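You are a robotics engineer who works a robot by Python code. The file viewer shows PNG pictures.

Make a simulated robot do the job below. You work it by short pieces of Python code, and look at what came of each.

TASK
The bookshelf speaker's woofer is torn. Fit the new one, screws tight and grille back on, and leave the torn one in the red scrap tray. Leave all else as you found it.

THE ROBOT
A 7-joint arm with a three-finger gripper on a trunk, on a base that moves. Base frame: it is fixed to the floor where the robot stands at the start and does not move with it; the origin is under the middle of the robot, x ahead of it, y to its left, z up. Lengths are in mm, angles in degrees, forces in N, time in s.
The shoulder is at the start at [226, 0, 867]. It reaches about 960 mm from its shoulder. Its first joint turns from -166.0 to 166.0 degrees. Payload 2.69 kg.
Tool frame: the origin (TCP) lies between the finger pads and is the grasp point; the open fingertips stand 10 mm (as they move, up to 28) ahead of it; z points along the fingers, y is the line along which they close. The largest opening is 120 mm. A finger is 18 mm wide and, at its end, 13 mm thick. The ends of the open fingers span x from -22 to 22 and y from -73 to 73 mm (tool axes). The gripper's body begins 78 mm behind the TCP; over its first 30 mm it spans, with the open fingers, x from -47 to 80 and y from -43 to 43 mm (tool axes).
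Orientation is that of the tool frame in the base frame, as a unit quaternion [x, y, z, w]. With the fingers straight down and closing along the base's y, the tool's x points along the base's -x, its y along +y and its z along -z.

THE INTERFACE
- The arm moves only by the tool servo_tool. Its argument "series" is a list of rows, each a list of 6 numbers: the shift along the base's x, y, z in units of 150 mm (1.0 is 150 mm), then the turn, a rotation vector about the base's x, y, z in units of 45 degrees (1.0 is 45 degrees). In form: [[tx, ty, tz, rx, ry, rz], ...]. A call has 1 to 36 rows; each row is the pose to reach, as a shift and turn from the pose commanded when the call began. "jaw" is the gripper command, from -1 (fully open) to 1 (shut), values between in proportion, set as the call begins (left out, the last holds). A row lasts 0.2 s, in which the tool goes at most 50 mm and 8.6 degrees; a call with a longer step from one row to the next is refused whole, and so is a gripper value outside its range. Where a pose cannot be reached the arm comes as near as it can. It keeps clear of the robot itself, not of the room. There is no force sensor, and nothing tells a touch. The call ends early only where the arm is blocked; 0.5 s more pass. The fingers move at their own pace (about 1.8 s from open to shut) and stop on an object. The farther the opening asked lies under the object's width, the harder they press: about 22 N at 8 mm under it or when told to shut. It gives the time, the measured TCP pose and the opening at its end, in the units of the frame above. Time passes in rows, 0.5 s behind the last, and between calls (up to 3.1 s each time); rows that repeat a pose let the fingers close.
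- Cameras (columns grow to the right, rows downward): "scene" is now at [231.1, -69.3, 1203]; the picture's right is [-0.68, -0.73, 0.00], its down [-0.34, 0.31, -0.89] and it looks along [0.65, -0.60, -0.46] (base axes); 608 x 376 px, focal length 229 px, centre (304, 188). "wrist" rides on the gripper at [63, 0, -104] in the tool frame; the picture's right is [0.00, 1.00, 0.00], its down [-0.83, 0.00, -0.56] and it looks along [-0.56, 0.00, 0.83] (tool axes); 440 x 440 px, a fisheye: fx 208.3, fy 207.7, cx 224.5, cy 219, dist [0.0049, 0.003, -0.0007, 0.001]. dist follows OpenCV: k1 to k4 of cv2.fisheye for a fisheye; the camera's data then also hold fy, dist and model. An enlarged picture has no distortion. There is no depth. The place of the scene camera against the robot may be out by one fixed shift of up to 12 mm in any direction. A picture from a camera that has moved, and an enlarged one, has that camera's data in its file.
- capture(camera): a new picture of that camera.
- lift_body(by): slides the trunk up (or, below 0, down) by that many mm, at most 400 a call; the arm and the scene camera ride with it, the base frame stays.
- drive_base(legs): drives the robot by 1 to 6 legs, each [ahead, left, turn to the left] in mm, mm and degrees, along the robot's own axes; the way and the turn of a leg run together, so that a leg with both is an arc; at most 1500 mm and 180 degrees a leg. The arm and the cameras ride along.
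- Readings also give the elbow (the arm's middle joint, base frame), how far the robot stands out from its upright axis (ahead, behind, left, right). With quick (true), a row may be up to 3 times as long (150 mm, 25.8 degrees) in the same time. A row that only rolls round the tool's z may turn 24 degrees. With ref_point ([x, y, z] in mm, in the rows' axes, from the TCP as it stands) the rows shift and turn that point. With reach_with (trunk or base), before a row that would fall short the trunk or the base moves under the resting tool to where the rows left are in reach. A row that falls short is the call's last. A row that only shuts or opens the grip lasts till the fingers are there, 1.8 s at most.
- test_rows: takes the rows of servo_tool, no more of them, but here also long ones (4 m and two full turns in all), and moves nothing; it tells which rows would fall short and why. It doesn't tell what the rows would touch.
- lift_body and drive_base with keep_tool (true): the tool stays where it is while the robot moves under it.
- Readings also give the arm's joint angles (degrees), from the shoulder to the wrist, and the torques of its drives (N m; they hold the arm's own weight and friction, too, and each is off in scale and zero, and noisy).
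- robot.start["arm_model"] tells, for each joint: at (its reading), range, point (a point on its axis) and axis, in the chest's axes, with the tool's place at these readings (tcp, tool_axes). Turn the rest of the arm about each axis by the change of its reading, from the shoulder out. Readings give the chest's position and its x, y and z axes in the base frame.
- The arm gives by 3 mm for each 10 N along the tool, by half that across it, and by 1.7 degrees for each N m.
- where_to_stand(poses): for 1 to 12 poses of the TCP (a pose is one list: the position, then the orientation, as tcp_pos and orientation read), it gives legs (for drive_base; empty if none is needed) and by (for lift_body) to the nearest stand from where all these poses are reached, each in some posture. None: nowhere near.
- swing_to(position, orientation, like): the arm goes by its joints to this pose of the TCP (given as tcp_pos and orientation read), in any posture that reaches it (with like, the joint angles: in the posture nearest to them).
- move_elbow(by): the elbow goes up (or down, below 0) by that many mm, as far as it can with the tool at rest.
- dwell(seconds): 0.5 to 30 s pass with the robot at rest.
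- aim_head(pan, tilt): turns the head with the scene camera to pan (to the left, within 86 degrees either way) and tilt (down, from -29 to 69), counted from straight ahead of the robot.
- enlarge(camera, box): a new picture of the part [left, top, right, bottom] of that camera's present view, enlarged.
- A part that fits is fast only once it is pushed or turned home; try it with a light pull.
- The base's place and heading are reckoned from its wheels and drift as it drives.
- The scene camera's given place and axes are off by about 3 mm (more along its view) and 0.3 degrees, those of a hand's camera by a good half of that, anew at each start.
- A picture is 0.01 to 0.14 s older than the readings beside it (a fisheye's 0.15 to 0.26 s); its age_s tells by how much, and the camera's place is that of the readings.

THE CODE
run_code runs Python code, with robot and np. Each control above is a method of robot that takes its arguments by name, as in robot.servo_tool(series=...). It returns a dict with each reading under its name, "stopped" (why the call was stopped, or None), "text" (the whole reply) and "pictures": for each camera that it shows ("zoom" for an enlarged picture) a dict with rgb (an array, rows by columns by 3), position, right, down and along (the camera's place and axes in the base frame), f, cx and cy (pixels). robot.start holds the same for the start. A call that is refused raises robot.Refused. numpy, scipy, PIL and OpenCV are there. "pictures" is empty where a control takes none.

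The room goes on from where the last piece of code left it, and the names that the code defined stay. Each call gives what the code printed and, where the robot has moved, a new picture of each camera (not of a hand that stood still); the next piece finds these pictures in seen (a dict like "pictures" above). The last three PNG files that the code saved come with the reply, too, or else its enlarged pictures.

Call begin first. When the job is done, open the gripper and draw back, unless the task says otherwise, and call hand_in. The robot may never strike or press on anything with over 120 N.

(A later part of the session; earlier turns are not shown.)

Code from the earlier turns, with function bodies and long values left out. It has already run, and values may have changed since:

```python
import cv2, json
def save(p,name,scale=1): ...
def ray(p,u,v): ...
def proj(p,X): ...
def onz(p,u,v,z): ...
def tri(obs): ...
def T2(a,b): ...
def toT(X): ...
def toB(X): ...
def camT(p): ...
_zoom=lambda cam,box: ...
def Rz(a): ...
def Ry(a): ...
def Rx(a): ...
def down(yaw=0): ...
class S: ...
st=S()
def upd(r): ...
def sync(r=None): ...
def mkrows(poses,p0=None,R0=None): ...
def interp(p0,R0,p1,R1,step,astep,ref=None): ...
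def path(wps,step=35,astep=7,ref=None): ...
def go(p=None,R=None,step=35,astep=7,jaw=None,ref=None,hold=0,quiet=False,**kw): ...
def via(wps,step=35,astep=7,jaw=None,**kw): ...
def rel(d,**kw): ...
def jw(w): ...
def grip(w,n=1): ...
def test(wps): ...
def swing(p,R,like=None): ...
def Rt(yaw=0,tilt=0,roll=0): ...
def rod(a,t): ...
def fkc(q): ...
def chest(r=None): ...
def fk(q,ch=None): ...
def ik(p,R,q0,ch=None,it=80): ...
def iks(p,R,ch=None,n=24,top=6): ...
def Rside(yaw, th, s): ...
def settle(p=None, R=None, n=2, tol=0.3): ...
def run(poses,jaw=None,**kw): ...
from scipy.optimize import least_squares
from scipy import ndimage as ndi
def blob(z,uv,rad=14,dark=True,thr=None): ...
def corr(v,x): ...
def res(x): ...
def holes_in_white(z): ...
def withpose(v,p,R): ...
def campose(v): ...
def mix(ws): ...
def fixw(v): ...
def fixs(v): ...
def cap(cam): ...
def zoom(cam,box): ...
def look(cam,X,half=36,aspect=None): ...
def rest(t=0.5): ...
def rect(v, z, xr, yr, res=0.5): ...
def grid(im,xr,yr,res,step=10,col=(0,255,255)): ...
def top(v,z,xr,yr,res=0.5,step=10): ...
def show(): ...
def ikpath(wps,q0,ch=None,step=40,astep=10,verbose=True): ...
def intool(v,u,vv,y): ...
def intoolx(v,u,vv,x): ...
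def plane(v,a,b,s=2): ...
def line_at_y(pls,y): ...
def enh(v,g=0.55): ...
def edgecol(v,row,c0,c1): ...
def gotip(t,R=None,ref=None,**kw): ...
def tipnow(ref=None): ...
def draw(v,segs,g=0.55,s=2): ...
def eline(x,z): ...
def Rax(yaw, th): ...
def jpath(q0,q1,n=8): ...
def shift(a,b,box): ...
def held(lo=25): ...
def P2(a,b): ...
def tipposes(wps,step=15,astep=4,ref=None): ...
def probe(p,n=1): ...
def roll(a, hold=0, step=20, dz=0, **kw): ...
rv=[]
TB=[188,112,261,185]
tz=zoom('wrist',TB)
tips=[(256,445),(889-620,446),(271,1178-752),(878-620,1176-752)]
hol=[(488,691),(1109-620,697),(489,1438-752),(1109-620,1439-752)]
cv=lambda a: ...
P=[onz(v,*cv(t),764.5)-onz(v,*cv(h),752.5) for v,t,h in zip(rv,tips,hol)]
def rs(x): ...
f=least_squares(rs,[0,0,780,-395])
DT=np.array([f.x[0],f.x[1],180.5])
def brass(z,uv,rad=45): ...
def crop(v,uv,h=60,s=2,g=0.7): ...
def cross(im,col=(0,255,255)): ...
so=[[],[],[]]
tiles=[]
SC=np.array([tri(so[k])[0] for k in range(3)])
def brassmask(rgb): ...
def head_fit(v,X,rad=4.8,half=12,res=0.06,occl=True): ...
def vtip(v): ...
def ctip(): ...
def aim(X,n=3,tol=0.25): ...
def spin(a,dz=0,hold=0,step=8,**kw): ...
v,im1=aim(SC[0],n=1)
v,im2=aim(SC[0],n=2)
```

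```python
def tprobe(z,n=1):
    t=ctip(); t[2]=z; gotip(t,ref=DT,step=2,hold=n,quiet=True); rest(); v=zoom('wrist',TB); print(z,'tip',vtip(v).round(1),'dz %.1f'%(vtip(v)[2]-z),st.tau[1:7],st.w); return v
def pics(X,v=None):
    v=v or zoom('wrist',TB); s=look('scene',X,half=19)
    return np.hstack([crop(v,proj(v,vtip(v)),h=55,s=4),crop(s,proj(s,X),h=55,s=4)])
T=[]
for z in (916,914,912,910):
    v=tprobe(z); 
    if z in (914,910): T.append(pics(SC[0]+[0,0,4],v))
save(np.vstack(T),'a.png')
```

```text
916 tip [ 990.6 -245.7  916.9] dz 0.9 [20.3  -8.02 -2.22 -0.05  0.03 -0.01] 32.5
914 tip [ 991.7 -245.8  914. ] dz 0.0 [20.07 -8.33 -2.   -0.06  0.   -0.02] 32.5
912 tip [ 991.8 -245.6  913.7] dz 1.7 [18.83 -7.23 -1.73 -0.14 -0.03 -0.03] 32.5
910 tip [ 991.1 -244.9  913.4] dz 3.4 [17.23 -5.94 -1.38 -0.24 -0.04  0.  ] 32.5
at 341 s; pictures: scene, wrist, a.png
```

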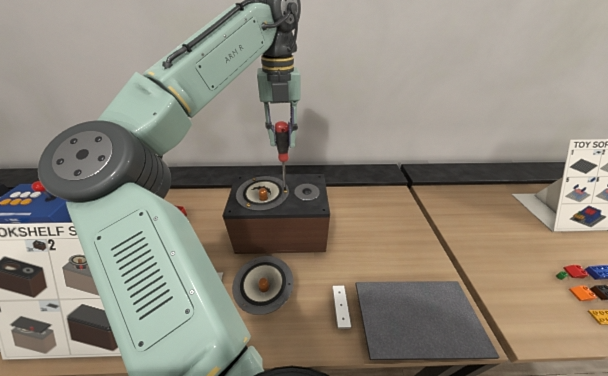

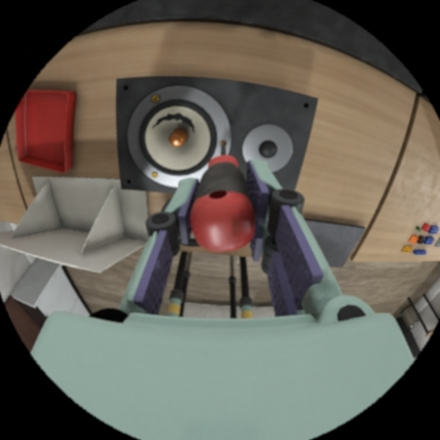

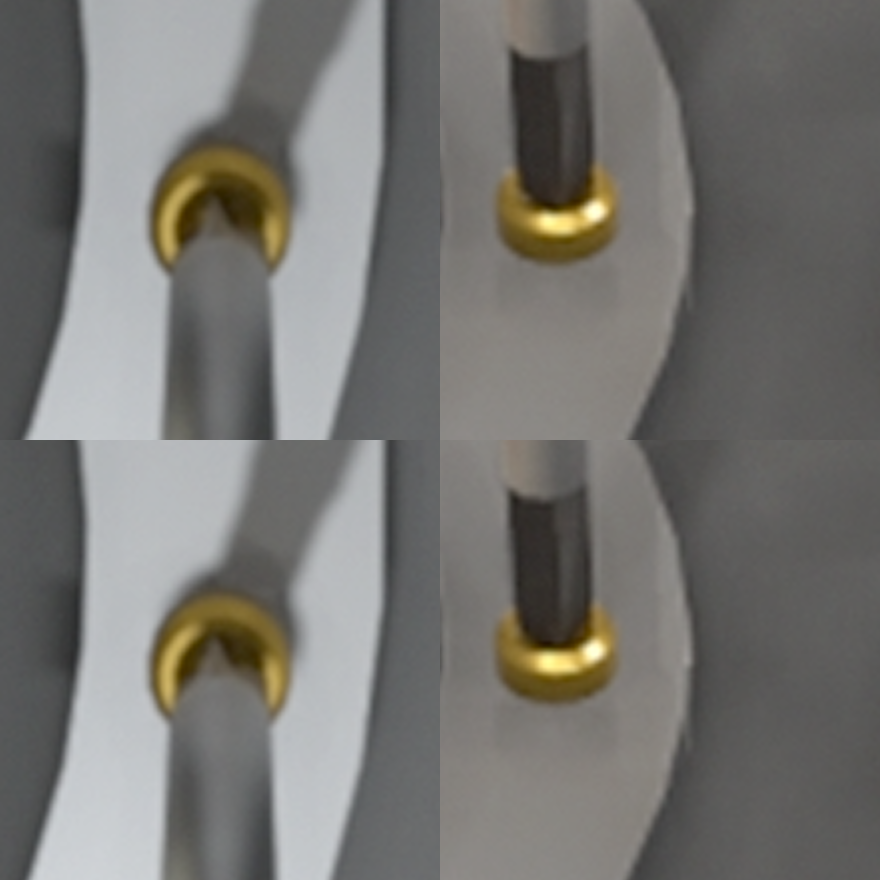

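```python
HB=[160,150,290,280]
h0=zoom('wrist',HB); T=[]
def hs(): 
    h=zoom('wrist',HB); return shift(h0,h,(160,125,240,180))
for a in (-15,-15,-30,-30):
    spin(a,step=5,hold=1); v=zoom('wrist',TB); print(st.q[6],'tip',vtip(v).round(1),st.tau[1:7],st.w,hs()); T.append(pics(SC[0]+[0,0,4],v))
save(np.vstack([np.hstack(T[:2]),np.hstack(T[2:])]),'a.png')
```

```text
119.1 tip [ 992.5 -245.   913.5] [16.42 -6.54 -1.37 -0.47  0.23 -0.04] 32.5 (0, 0, 1.0)
104.6 tip [ 991.6 -246.7  913.4] [16.58 -6.44 -1.54 -0.02  0.2  -0.05] 32.5 (0, 2, 0.98)
75.8 tip [ 991.4 -246.4  914. ] [17.09 -5.73 -1.69 -0.08  0.17 -0.01] 32.5 (2, 1, 0.93)
46.7 tip [ 992.4 -246.1  912.6] [17.   -6.5  -2.4  -0.15  0.2  -0.04] 32.5 (-1, 4, 0.62)
at 346 s; pictures: scene, wrist, a.png
```

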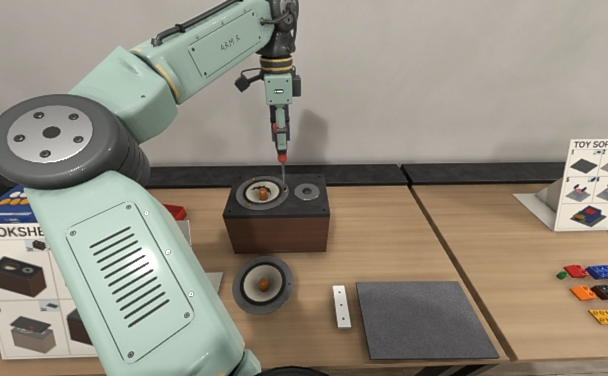

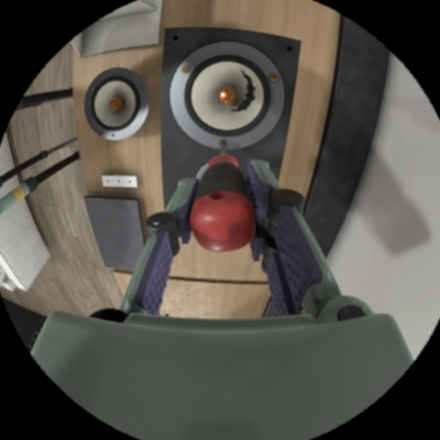

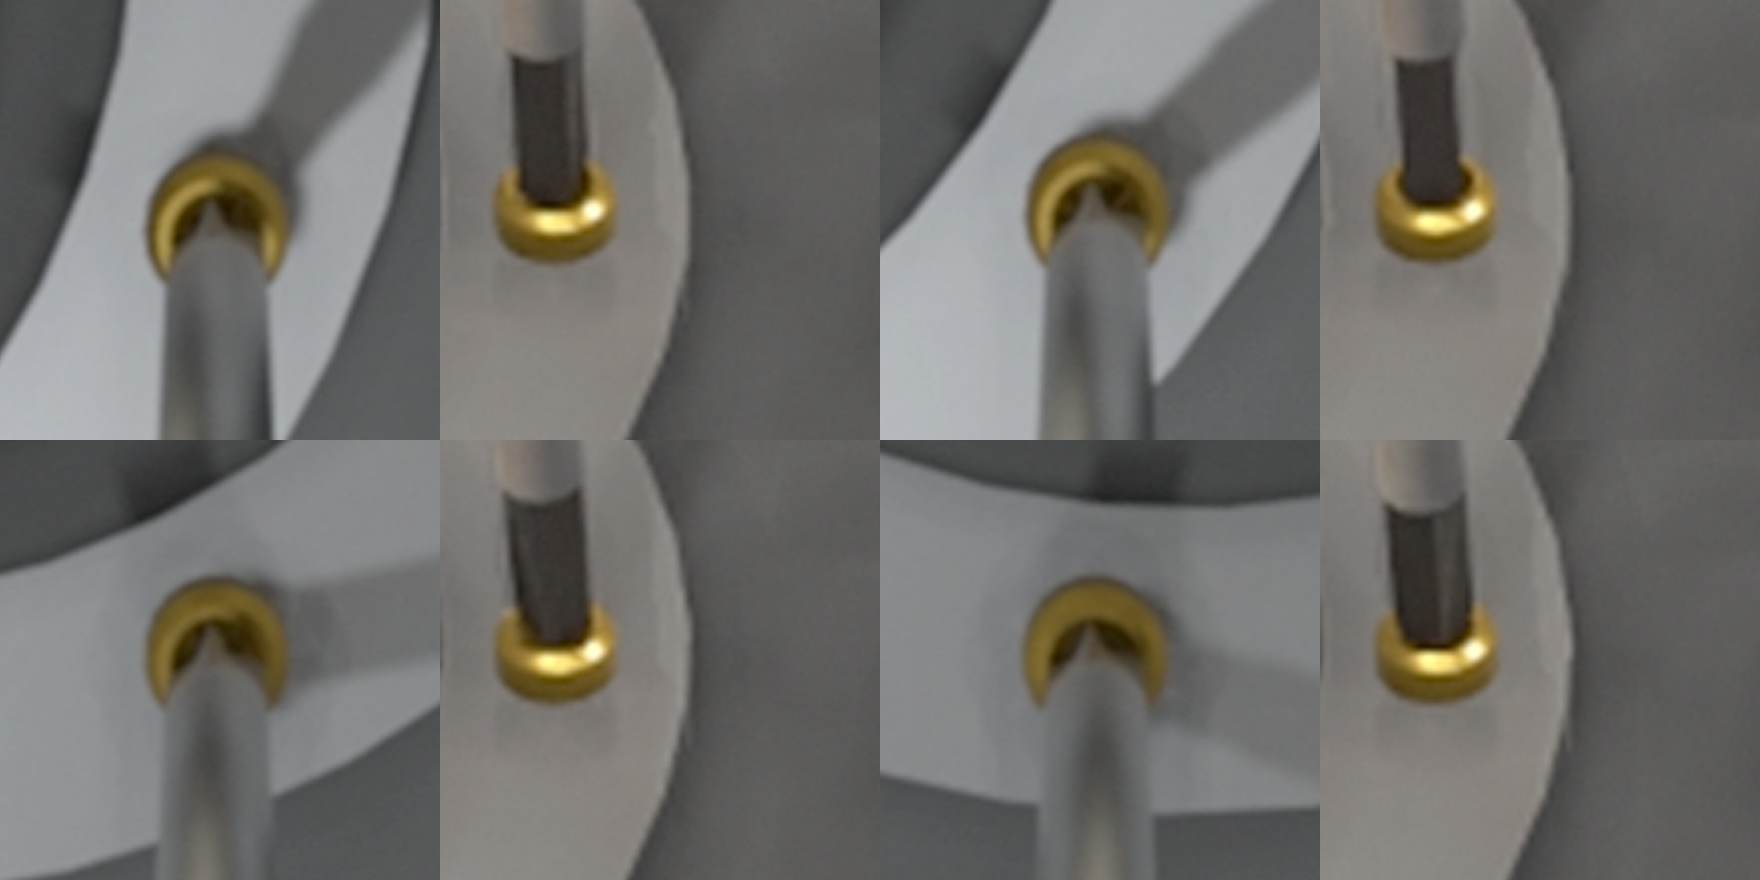

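```python
T=[]
for a in (-20,-40,-60,-45):
    spin(a,step=5,hold=1); v=zoom('wrist',TB); print(st.q[6],'tip',vtip(v).round(1),st.tau[1:7],st.w,hs()); T.append(pics(SC[0]+[0,0,4],v))
save(np.vstack([np.hstack(T[:2]),np.hstack(T[2:])]),'a.png')
v=tprobe(916); v=tprobe(926); c,im=head_fit(v,SC[0]); save(np.hstack([cv2.resize(im,(440,440)),pics(SC[0]+[0,0,4],v)]),'b.png')
```

```text
26.1 tip [ 993.1 -247.1  912.8] [17.24 -6.27 -2.62 -0.16  0.04 -0.04] 32.5 (-1, 3, 0.64)
-13.6 tip [ 992.1 -246.5  912.9] [15.76 -5.67 -2.24 -0.52  0.1  -0.05] 32.5 (0, 2, 0.75)
-74.3 tip [ 992.5 -246.3  913. ] [16.19 -7.01 -2.38 -0.31  0.41 -0.05] 32.5 (0, 2, 0.8)
-119.1 tip [ 992.  -246.4  912.3] [16.99 -5.98 -2.65 -0.13 -0.02 -0.06] 32.5 (0, -1, 0.94)
916 tip [ 992.1 -245.1  915.7] dz -0.3 [19.04 -8.17 -3.67 -0.06 -0.01  0.01] 32.5
926 tip [ 993.5 -245.   926.3] dz 0.3 [18.42 -7.89 -3.62 -0.01 -0.03 -0.01] 32.5
at 357 s; pictures: scene, wrist, a.png, b.png
```

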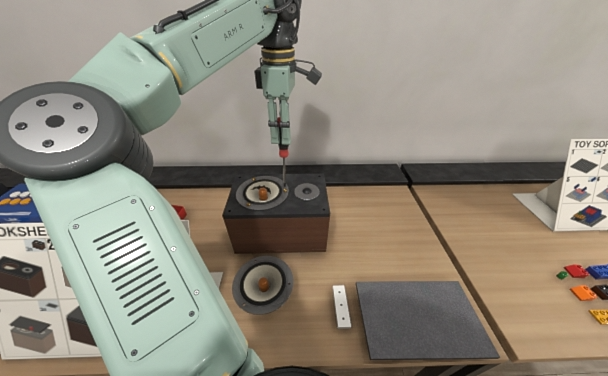

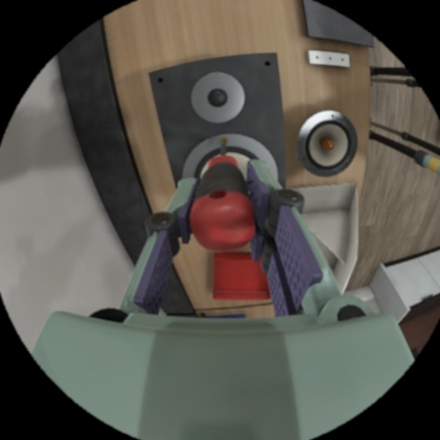

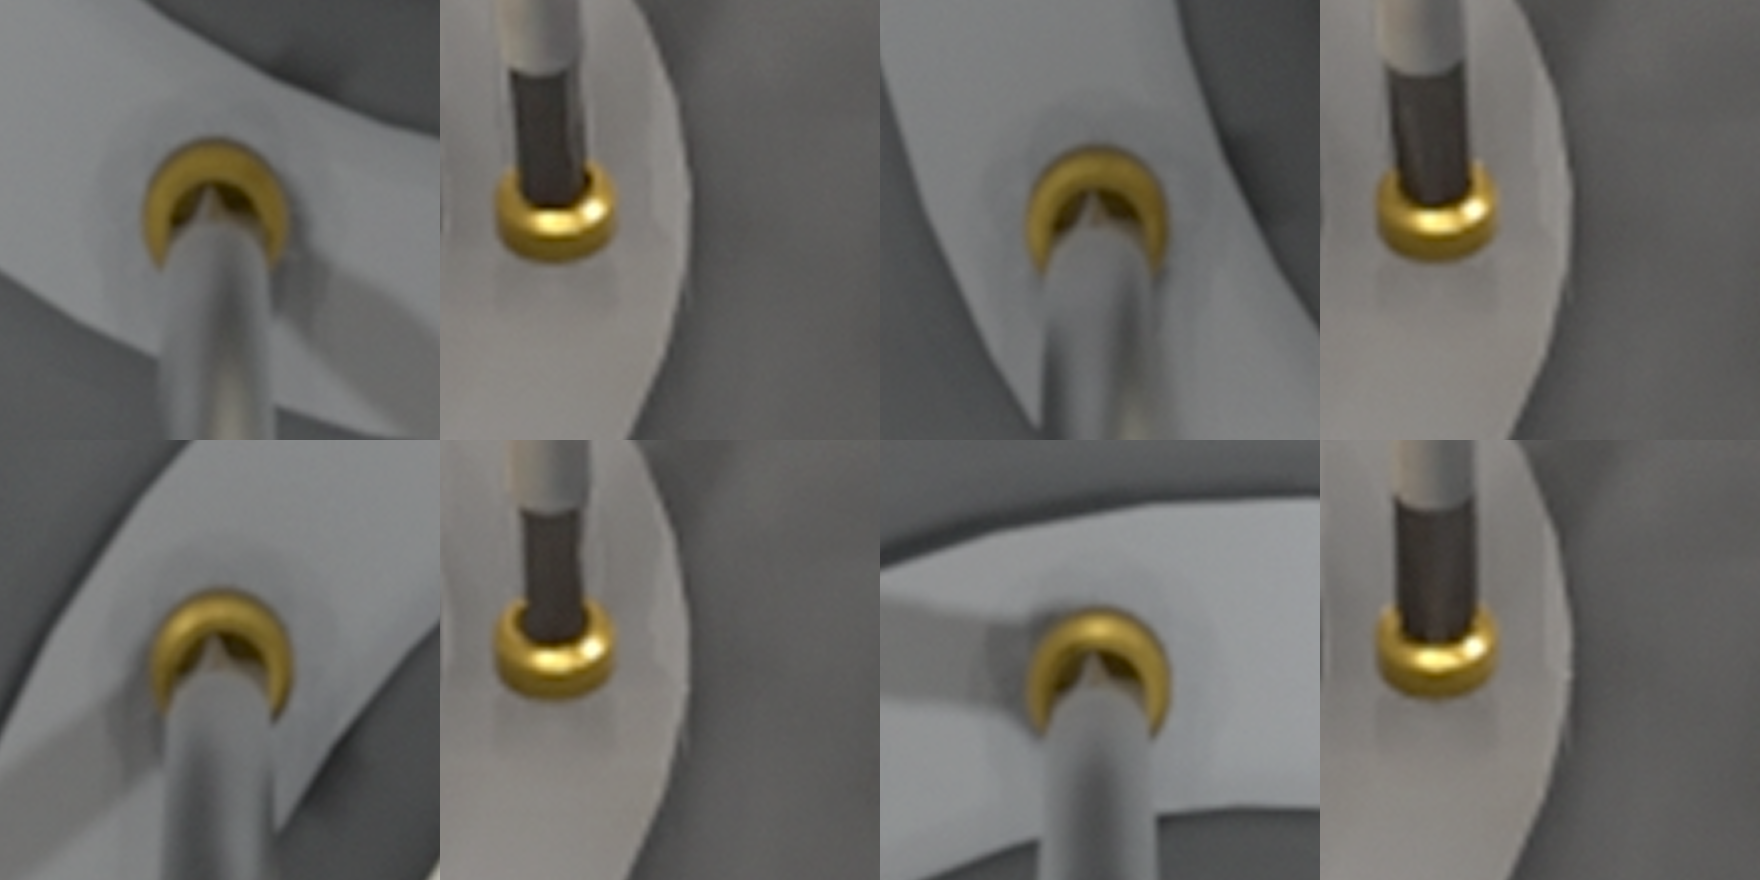

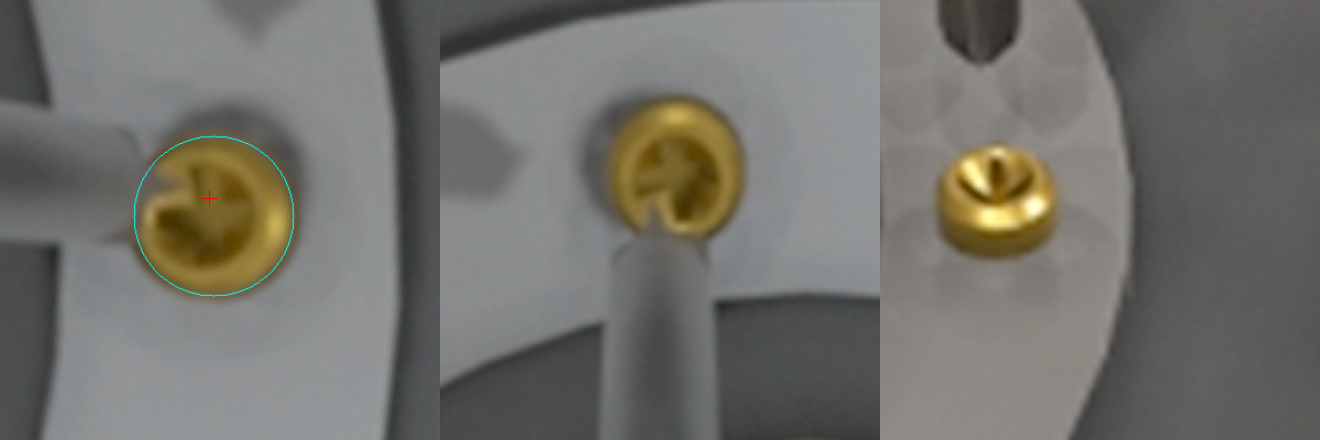

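```python
def stroke(X,zseat,a,push=3.0,lift=6,log=True,pitch=0.8):
    # hand is above the head; roll back, centre, seat, turn by a, lift
    roll(-a,quick=False) 
    gotip([*XY,zseat+lift],ref=DT,step=5,hold=1,quiet=True)
    v,im=aim(X,n=1,tol=0.5)
    t=ctip(); gotip([t[0],t[1],zseat-push],ref=DT,step=2.5,hold=1,quiet=True); rest(); v0=zoom('wrist',TB)
    spin(a,dz=-a/360*pitch,step=7,hold=1); v1=zoom('wrist',TB); tau=st.tau.copy(); P=pics(X+[0,0,4],v1)
    t=ctip(); gotip([t[0],t[1],zseat+lift+2],ref=DT,step=3,hold=1,quiet=True)
    print('stroke: seat z %.1f -> %.1f'%(vtip(v0)[2],vtip(v1)[2]),'tau',tau[1:7],'q7',st.q[6],hs())
    return P,vtip(v1)[2]
XY=[992.4,-246.3]; T=[]
for i in range(2):
    P,z=stroke(SC[0]+[0,0,0.6*i],913+0.6*i,-270); T.append(P)
rest(); T.append(pics(SC[0]+[0,0,4])); save(np.vstack(T),'a.png')
```

```text
aim off [0.25 0.11] tip [ 990.8 -245.6  919.8] cmd [ 992.4 -246.3  919. ] r 4.29
stroke: seat z 912.8 -> 913.7 tau [17.4  -6.25 -2.5  -0.2  -0.08 -0.01] q7 -118.3 (0, 0, 0.94)
   aim off [-0.42  0.38] tip [ 991.5 -246.1  920.5] cmd [ 992.4 -246.3  919.6] r 4.29
   aim off [-0.45 -0.63] tip [ 992.5 -244.8  920.2] cmd [ 992.  -245.9  919.6] r 4.31
stroke: seat z 913.1 -> 913.6 tau [16.59 -6.11 -2.6  -0.21 -0.25 -0.03] q7 -118.7 (0, 0, 0.94)
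at 391 s; pictures: scene, wrist, a.png
```

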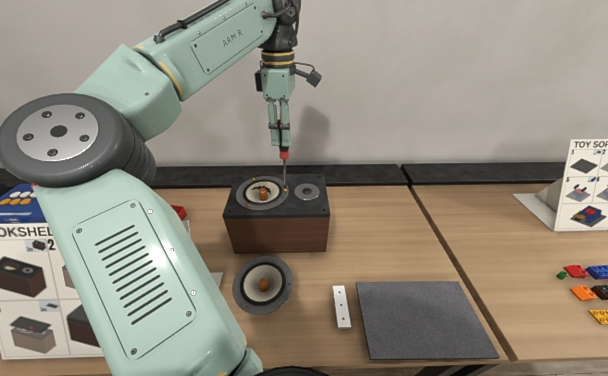

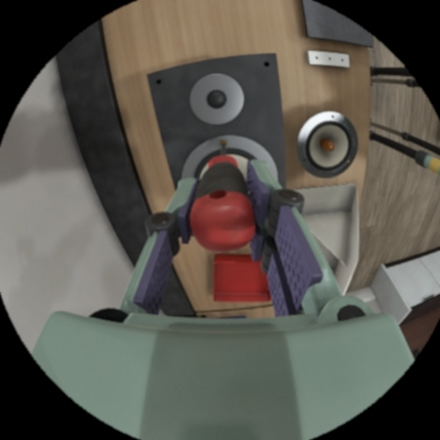

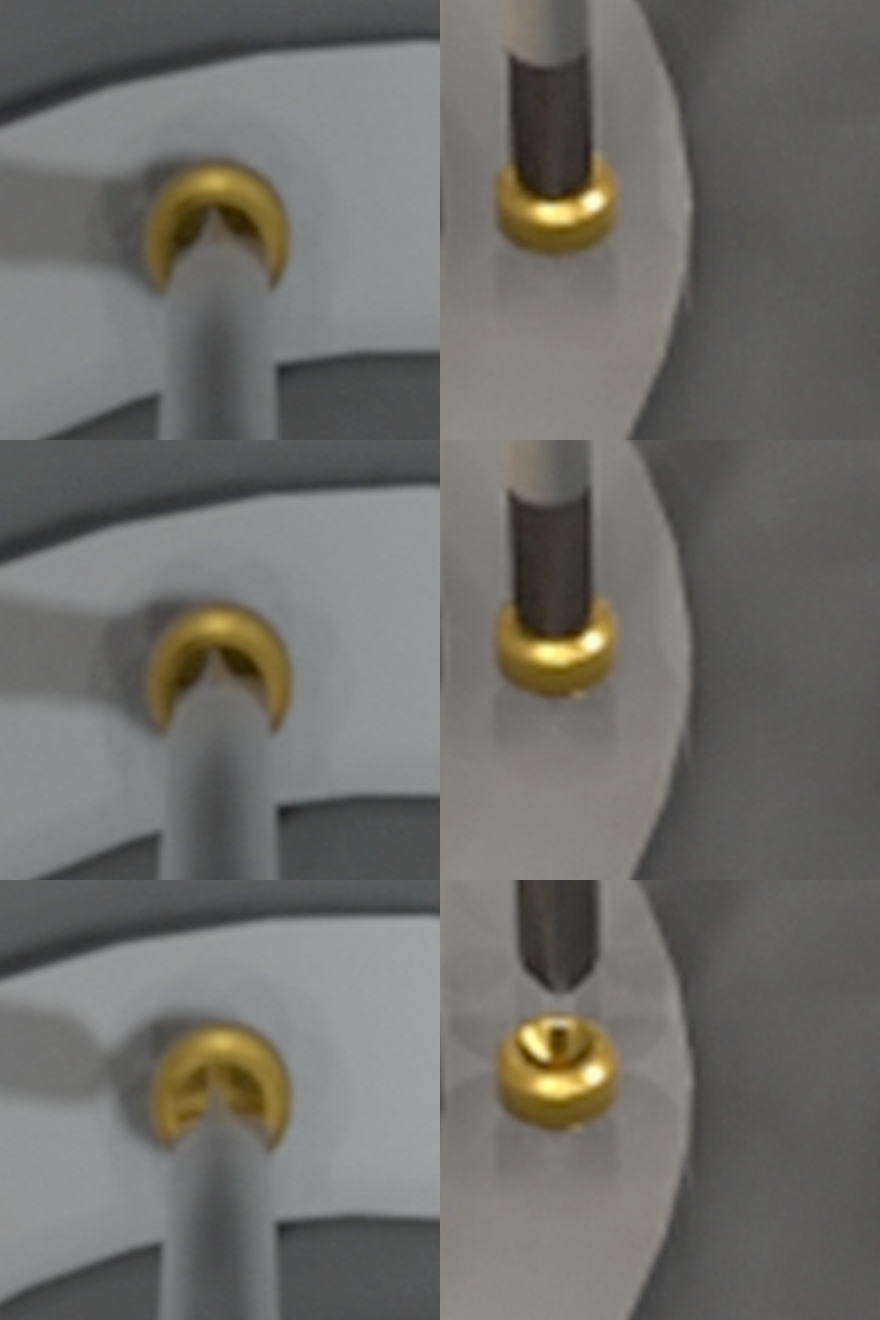

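```python
import time
t0=time.time()
def brass_s(X,rad=45):
    s=look('scene',X,half=19); c=proj(s,X)
    m=ndi.binary_opening(brassmask(s['rgb']),iterations=1); yy,xx=np.mgrid[:m.shape[0],:m.shape[1]]; m&=(np.abs(xx-c[0])<28)&(np.abs(yy-c[1])<90)
    if m.sum()<60: return None,s
    wid=m.sum(1); rows=np.nonzero(wid>0.7*wid.max())[0]; v=rows.mean(); u=np.nonzero(m[int(round(v))])[0].mean()
    o,d=ray(s,u,v); return o+d*(X[0]-o[0])/d[0],s
print(brass_s(SC[0])[0],brass_s(SC[1])[0],brass_s(SC[2])[0])
T=[]; zs=913.9
for i in range(3):
    P,z=stroke(np.r_[SC[0][:2],zs+2],zs,-270); zs+=0.6; rest(); b,s=brass_s(SC[0]); print('   head',b); T.append(np.hstack([P[:,440:],crop(s,proj(s,SC[0]+[0,0,4]),h=55,s=4)]))
    if b[2]>zs+9: break
save(np.vstack(T),'a.png'); print(time.time()-t0)
```

```text
[ 992.26 -239.76  921.21] [ 933.67 -145.3   921.56] [1046.31 -141.86  919.93]
   aim off [-0.47  0.74] tip [ 991.7 -247.   921.2] cmd [ 992.4 -246.3  919.9] r 4.28
   aim off [ 0.5  -0.35] tip [ 990.5 -244.2  921. ] cmd [ 991.9 -245.6  919.9] r 4.32
stroke: seat z 913.3 -> 915.2 tau [16.7  -6.52 -2.31  0.06 -0.13 -0.04] q7 -118.5 (1, 2, 0.94)
   head [ 992.26 -239.74  921.82]
   aim off [-0.35 -0.03] tip [ 991.9 -245.9  920.4] cmd [ 992.4 -246.3  920.5] r 4.25
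stroke: seat z 914.1 -> 914.2 tau [16.7  -5.66 -2.73 -0.21  0.04  0.02] q7 -118.7 (1, 0, 0.94)
   head [ 992.26 -239.85  922.23]
   aim off [1.   0.41] tip [ 990.3 -245.6  920.8] cmd [ 992.4 -246.3  921.1] r 4.32
   aim off [-0.82 -1.18] tip [ 992.5 -244.8  921.9] cmd [ 993.4 -245.9  921.1] r 4.31
stroke: seat z 914.9 -> 915.5 tau [17.63 -6.33 -2.29  0.07  0.31  0.01] q7 -118.5 (1, 1, 0.94)
   head [ 992.26 -239.82  922.76]
86.79287576675415
at 443 s; pictures: scene, wrist, a.png
```

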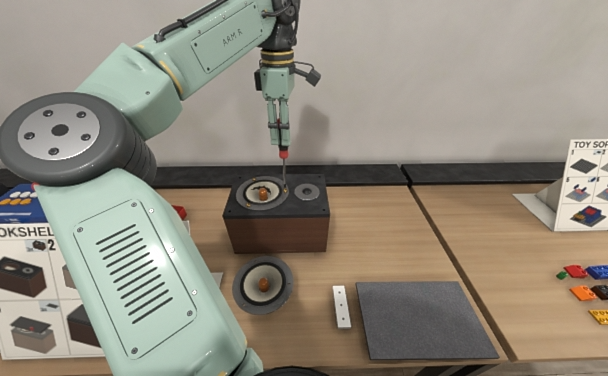

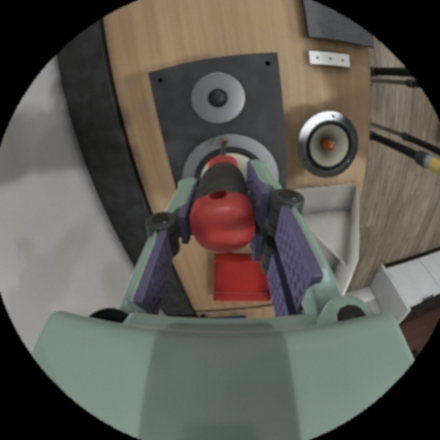

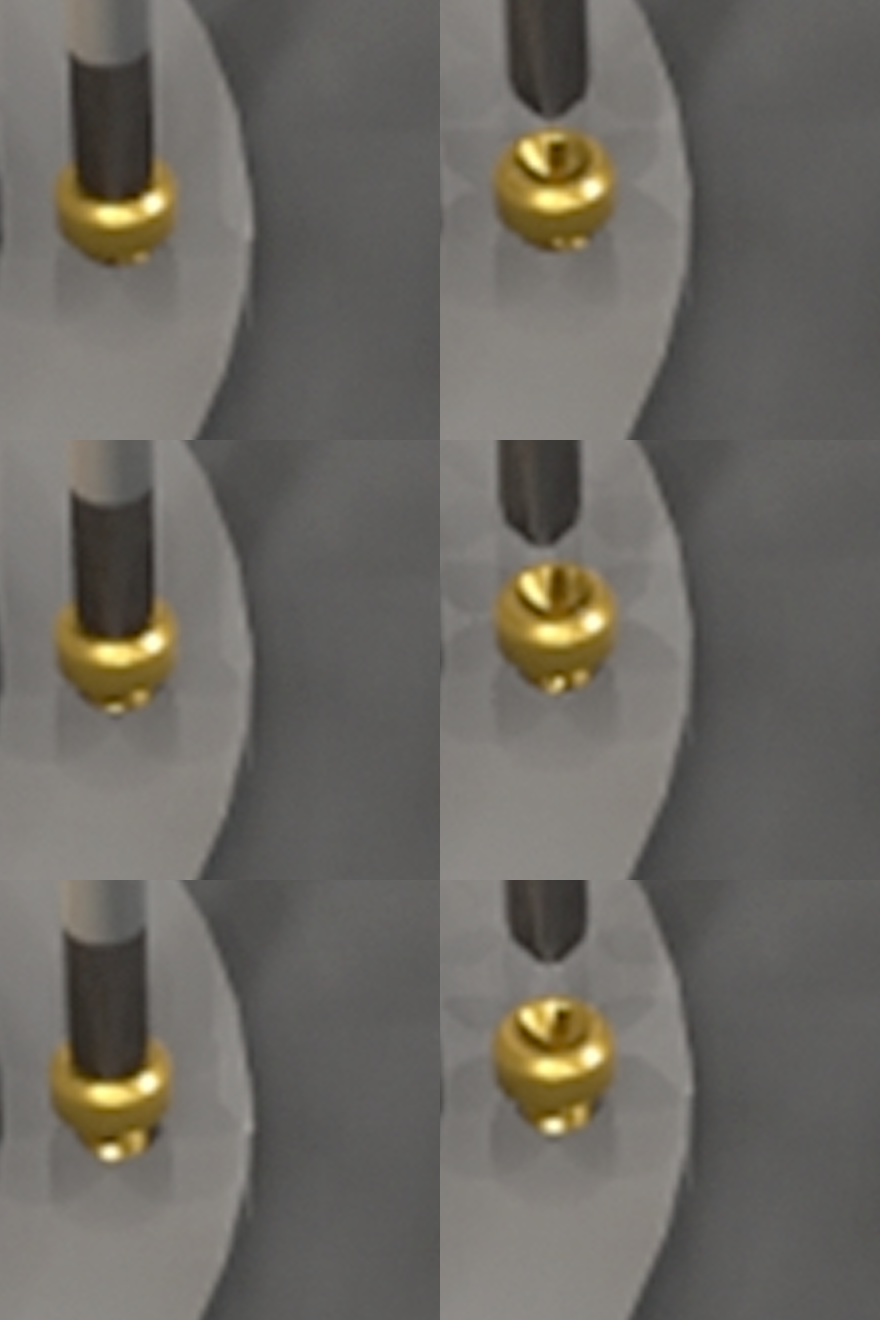

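```python
def unscrew(k,b0,zseat0,n,last=None):
    T=[]
    rest(); b,s=brass_s(SC[k]); 
    for i in range(n):
        h=b[2]-b0; zs=zseat0+h
        P,z=stroke(np.r_[SC[k][:2],SC[k][2]+h],zs,-270,push=3.0,pitch=0.7); rest(); bp=b; b,s=brass_s(SC[k]+[0,0,h])
        T.append(np.vstack([P[:,440:],crop(s,proj(s,SC[k]+[0,0,8]),h=55,s=4)]))
        print('   out by %.2f'%(b[2]-b0) if b is not None else '   not seen')
        if b is None or b[2]-bp[2]>2 or b[2]-bp[2]<0.15: break
    save(np.hstack(T[-4:]),'a.png')
B0=[919.8,921.56,919.93]
unscrew(0,B0[0],912.5,8)
```

```text
aim off [-0.06 -0.88] tip [ 991.5 -244.5  921.7] cmd [ 992.4 -246.3  921.5] r 4.28
   aim off [0.85 0.18] tip [ 991.2 -246.6  922.9] cmd [ 992.3 -247.2  921.5] r 4.30
stroke: seat z 916.4 -> 914.6 tau [18.68 -7.81 -3.52 -0.02  0.09 -0.25] q7 -118.7 (14, -67, 0.71)
   out by 2.96
at 462 s; pictures: scene, wrist, a.png
```

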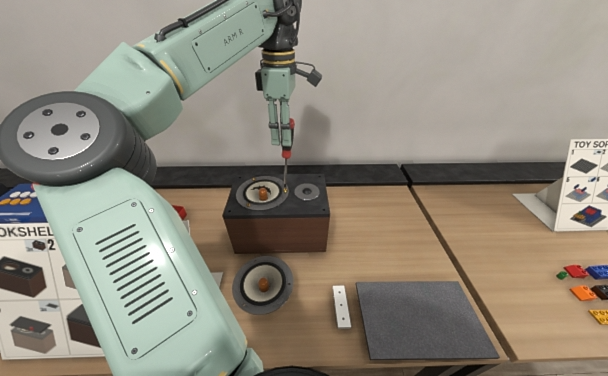

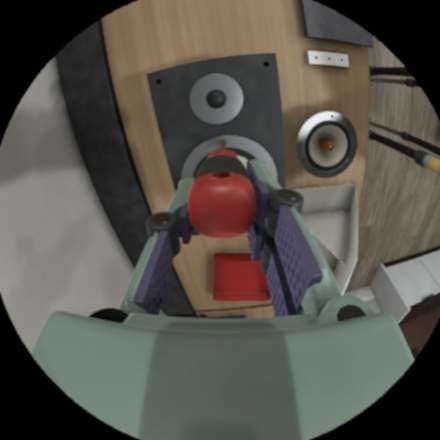

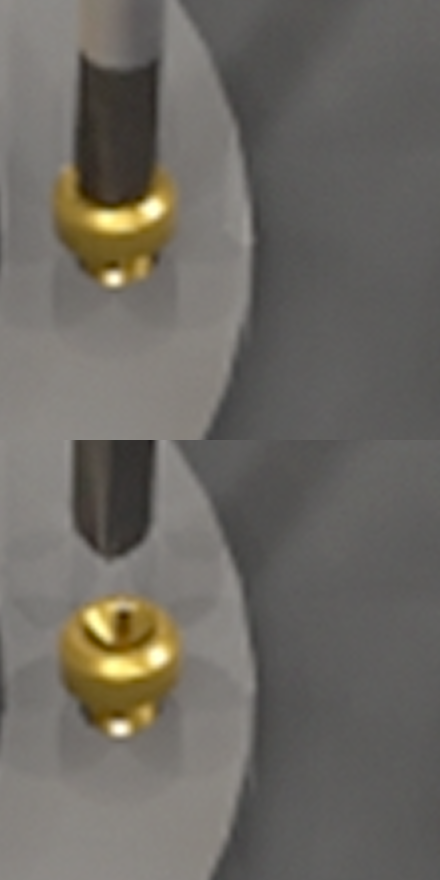

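```python
a=zoom('wrist',[160,120,290,250]); b=look('scene',st.p+[0,0,-70],half=55); c=look('scene',SC[0]+[0,0,4],half=12)
save(np.hstack([enh(h0,.8),enh(a,.8)]),'a.png',2); save(b,'b.png',2); save(c,'c.png',1.5); show()
```

```text
t 462.3 p [ 991.9 -248.9 1103.4] err [-0.6  0.5 -0.6] rerr [ 0.1  0.1 -0. ] w 31.6 q [ -49.  119.   76.   78. -117. -108. -119.] elb [ 699.  -71. 1214.]
at 462 s; pictures: a.png, b.png, c.png
```

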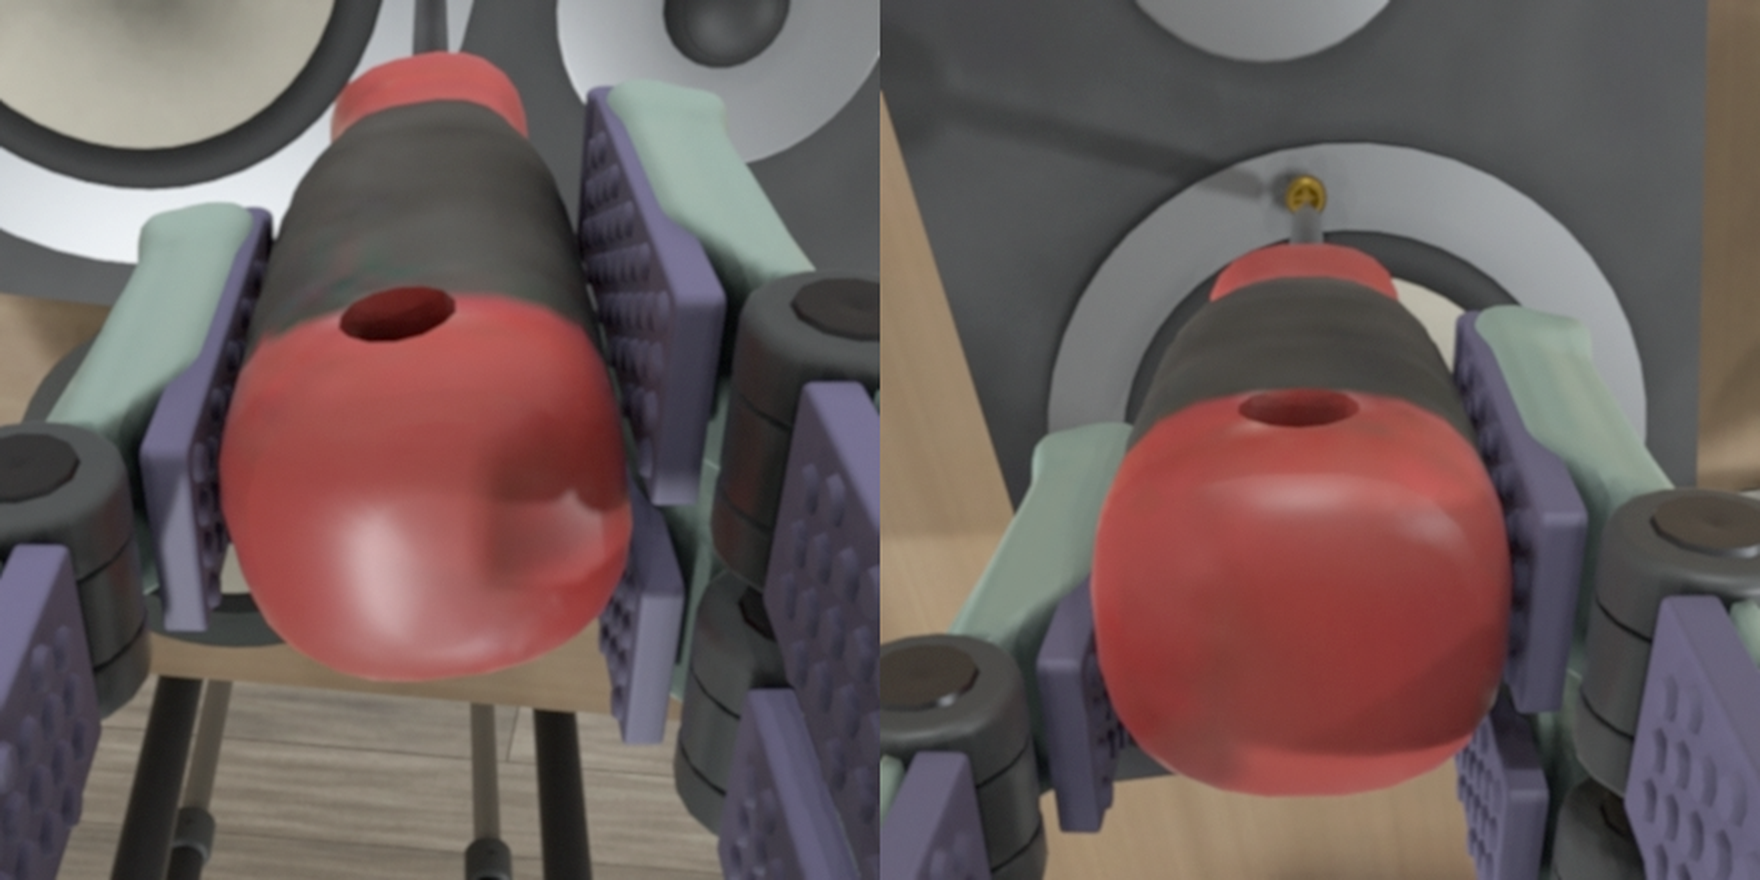

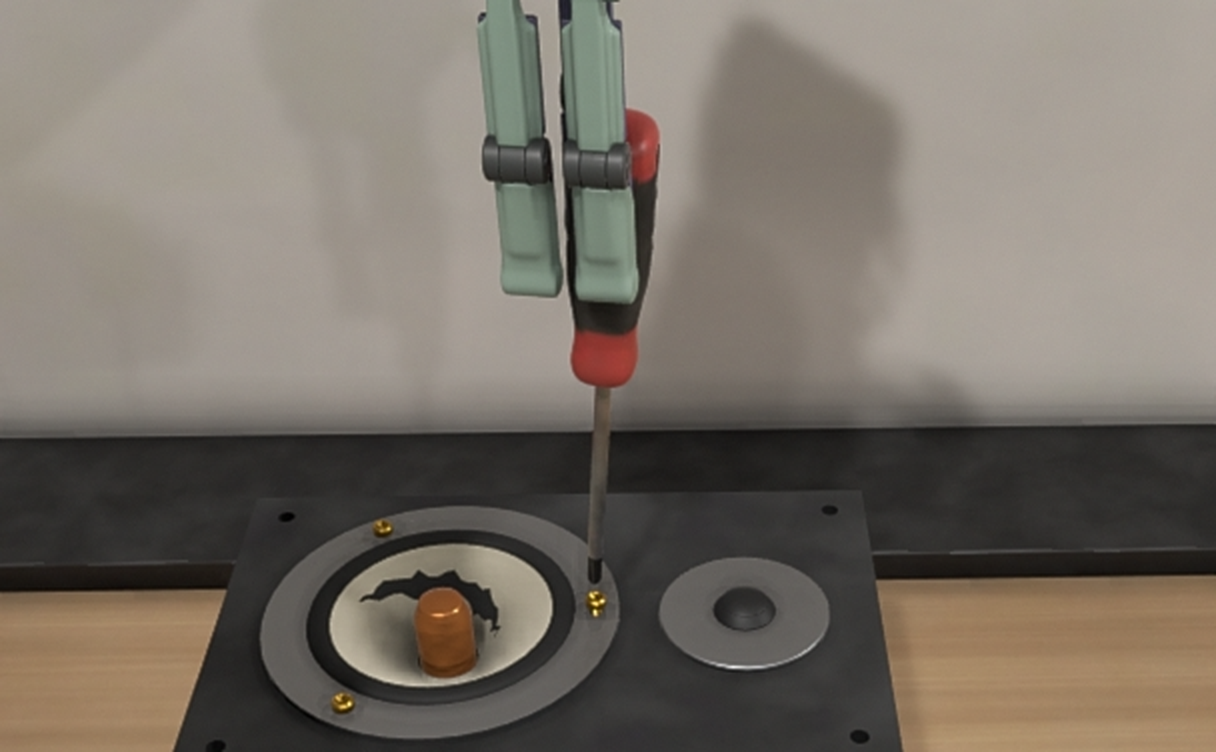

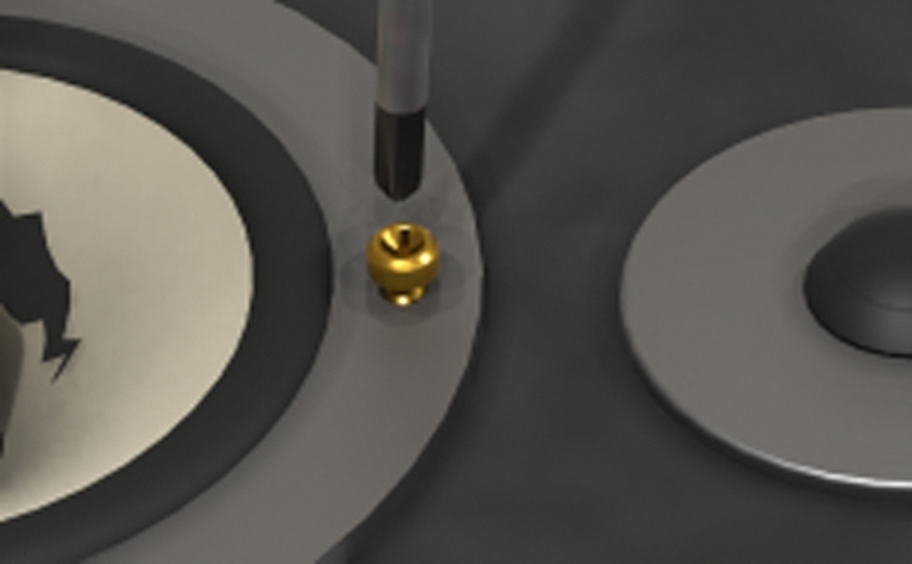

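```python
hB=zoom('wrist',[160,120,290,250])
def hs2(): return shift(hB,zoom('wrist',[160,120,290,250]),(170,185,250,225))
t=ctip(); gotip([t[0],t[1],940],ref=DT,step=5,quiet=True)
gotip([860,-345,940],ref=DT,step=12); held()
gotip([830,-345,775],ref=DT,step=15); held()
gotip([830,-345,775],down(0),ref=DT,astep=7,hold=1); held(); print(hs2())
r=robot.drive_base(legs=[[-270,0,0]],keep_tool=True); sync(r); show(); held(); print(hs2())
ps=tipposes([([720,-335,775],Rt(0,25))],step=10,astep=3); run(ps+[ps[-1]]); show(); held(); print(hs2())
r=robot.drive_base(legs=[[-220,0,0]],keep_tool=True); sync(r); show(); held(); print(hs2()); print(chest()[0])
```

```text
t 466.8 p [ 857.3 -345.8 1121.2] err [-2.8  1.4  0.7] rerr [ 0.1  0.1 -0. ] w 31.6 q [ -55.  121.   62.  102. -128. -106. -144.] elb [ 667.  -62. 1236.] 
t 469.6 p [ 829.7 -346.5  958. ] err [-0.5  0.7  2.5] rerr [ 0.1  0.1 -0. ] w 31.6 q [ -59.  111.   73.  124. -116.  -91. -152.] elb [ 672.  -23. 1168.] 
t 472.4 p [ 826.1 -345.6  957.2] err [-1.7 -0.1  1.7] rerr [-0.2 -0.2 -0. ] w 31.6 q [ -56.  102.   69.  125. -112. -100.  -73.] elb [ 693.  -14. 1114.] 
(1, 0, 0.82)
t 478.3 p [ 832.  -347.8  956.4] err [0. 0. 0.] rerr [0. 0. 0.] w 31.6 q [ -28.  102.   82.   64.  -97. -102.  -38.] elb [ 534. -156. 1112.] 
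(1, 0, 0.82)
t 482.6 p [ 643.9 -334.7  937.7] err [2.2 0.7 0. ] rerr [-0.1  0.2 -0. ] w 31.6 q [-60. 100.  74. 132. -84. -88. -73.] elb [ 412.    2. 1107.] 
(0, 0, 0.92)
t 487.9 p [ 647.1 -332.9  937.1] err [0. 0. 0.] rerr [0. 0. 0.] w 31.6 q [-40.  99.  82.  87. -80. -82. -49.] elb [ 285.  -90. 1094.] 
(0, 0, 0.92)
[-109.33 -286.24 1033.7 ]
at 488 s; pictures: scene, wrist, 741_zoom.png, 743_zoom.png, 745_zoom.png
```

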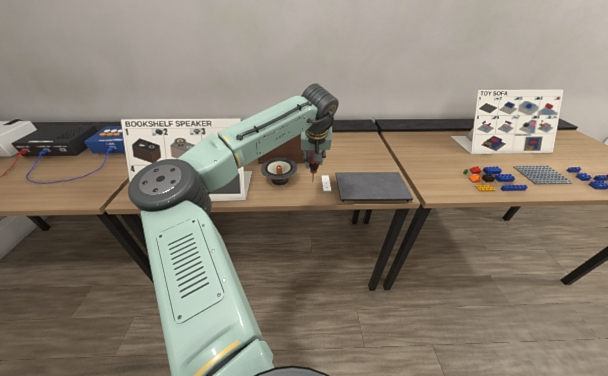

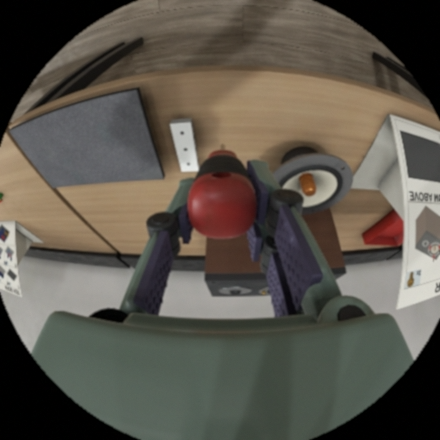

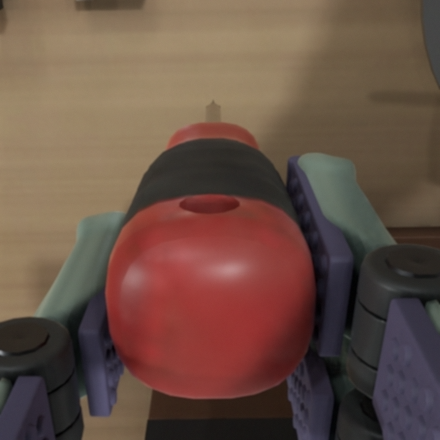

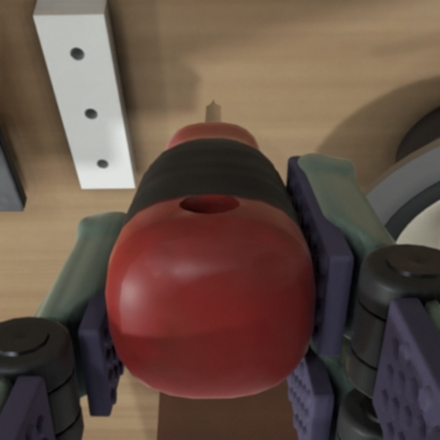

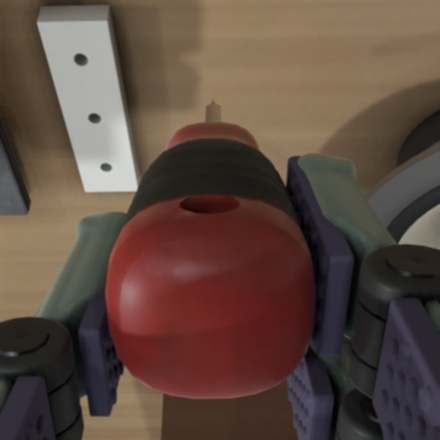

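```python
def intoolz(v,u,vv,z):
    o,d=ray(v,u,vv); o=v['tR'].T@(o-v['tp']); d=v['tR'].T@d; return o+d*(z-o[2])/d[2]
print('hole now',intoolz(hB,209,204,-11),'before',intoolz(h0,199,157,-11))
rest(); v=zoom('wrist',TB); e=cap('wrist'); save(np.hstack([enh(tz,.8),enh(v,.8)]),'a.png',1.5)
save(top(e,741,(560,860),(-480,-200),0.4,20),'b.png')
ps=tipposes([([760,-335,775],Rt(0,50)),([795,-335,772],Rt(0,75))],step=10,astep=3); test(ps[::2]); run(ps+[ps[-1]]); show(); held(); print(hs2())
```

```text
hole now [ 25.12  -0.18 -11.  ] before [ 14.58  -1.76 -11.  ]
every row is in reach
t 492.6 p [ 618.2 -335.6  817.3] err [-1.9 -0.2  0.7] rerr [0.  0.  0.1] w 31.6 q [-55.  76. 106. 118.   7. -65. -91.] elb [216. -25. 935.] 
(0, 0, 0.88)
at 493 s; pictures: scene, wrist, a.png, b.png
```

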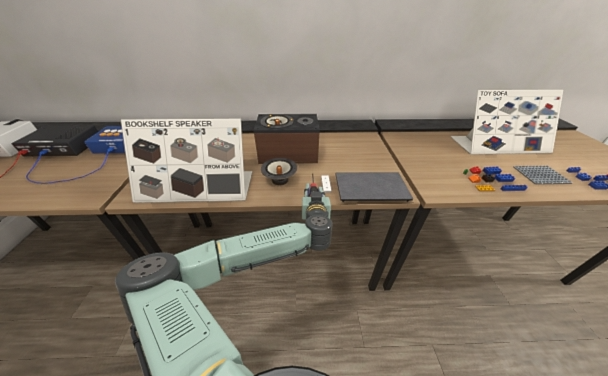

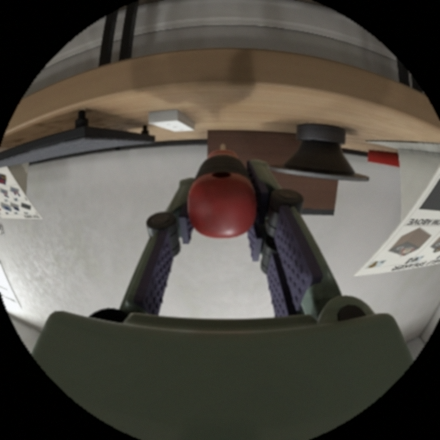

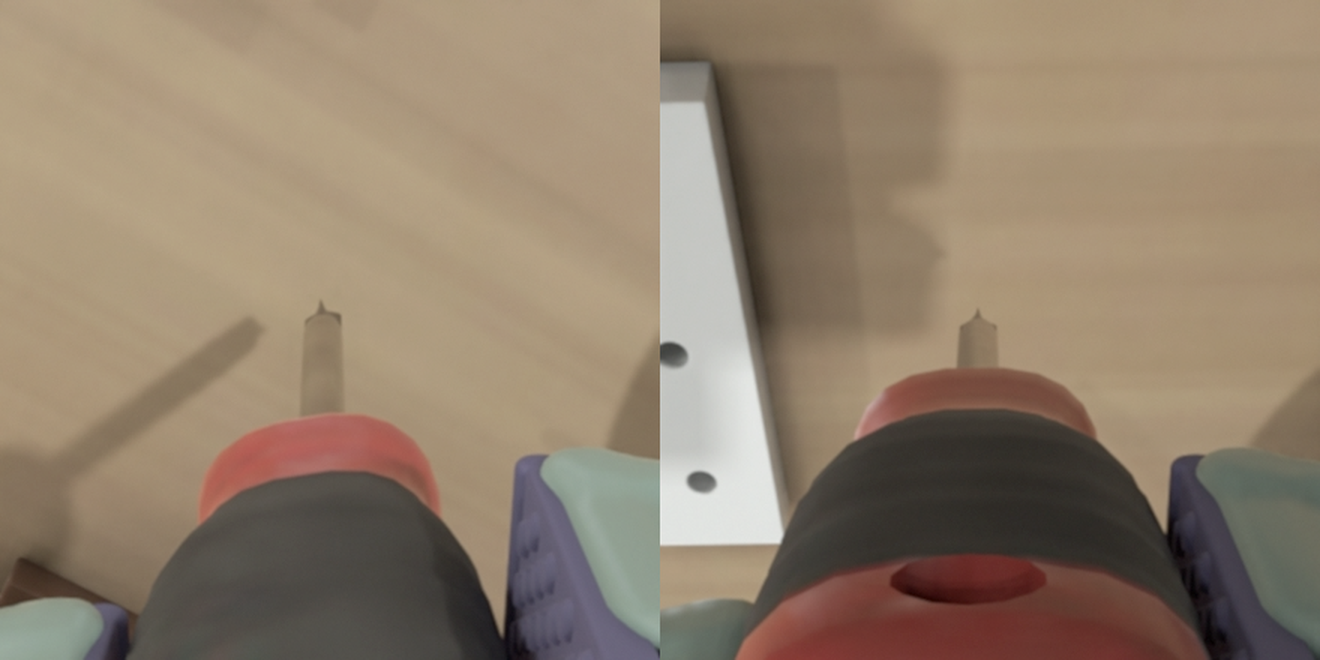

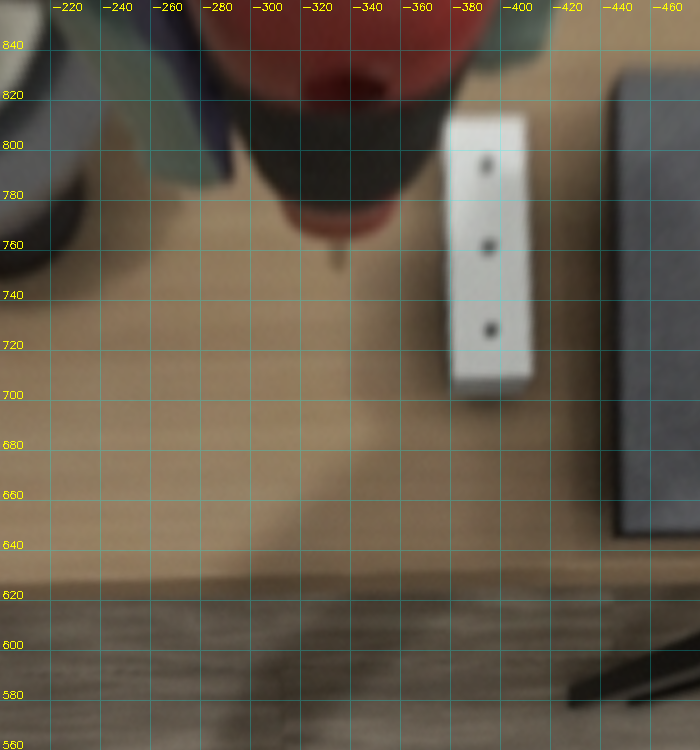

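```python
CPt=np.array([8.5,0,13.5]); RP=Rt(1.3,84.2)
gotip([630.5,-337,775],RP,ref=CPt,step=8,astep=2,hold=1); held()
for z in (763,760,758,756,754):
    gotip([630.5,-337,z],ref=CPt,step=3,hold=1,quiet=True); rest(); v=cap('wrist'); c=v['tp']+v['tR']@CPt; print(z,c.round(1),st.tau[1:6],hs2())
    if c[2]-z>1.6: break
save(zoom('wrist',[160,110,290,240]),'a.png',2)
```

```text
t 493.9 p [ 616.2 -336.   786.3] err [-1.8  1.3  1.5] rerr [-0.2  0.3  0.2] w 31.6 q [-55.  69. 112. 113.  26. -66. -98.] elb [206. -37. 891.] 
763 [ 628.6 -336.2  763.2] [15.96 -9.68  4.65  1.79 -0.26] (0, 0, 0.93)
760 [ 629.4 -337.   760.4] [16.05 -9.71  4.73  1.8  -0.31] (0, 0, 0.95)
758 [ 628.8 -336.9  758.8] [15.89 -9.59  4.54  1.78 -0.29] (0, 0, 0.96)
756 [ 629.3 -336.2  756.6] [14.3  -7.91  3.98  1.08 -0.17] (0, 0, 0.96)
754 [ 629.5 -335.8  756.6] [13.24 -6.    3.14  0.11  0.  ] (0, 0, 0.96)
at 500 s; pictures: scene, wrist, a.png
```

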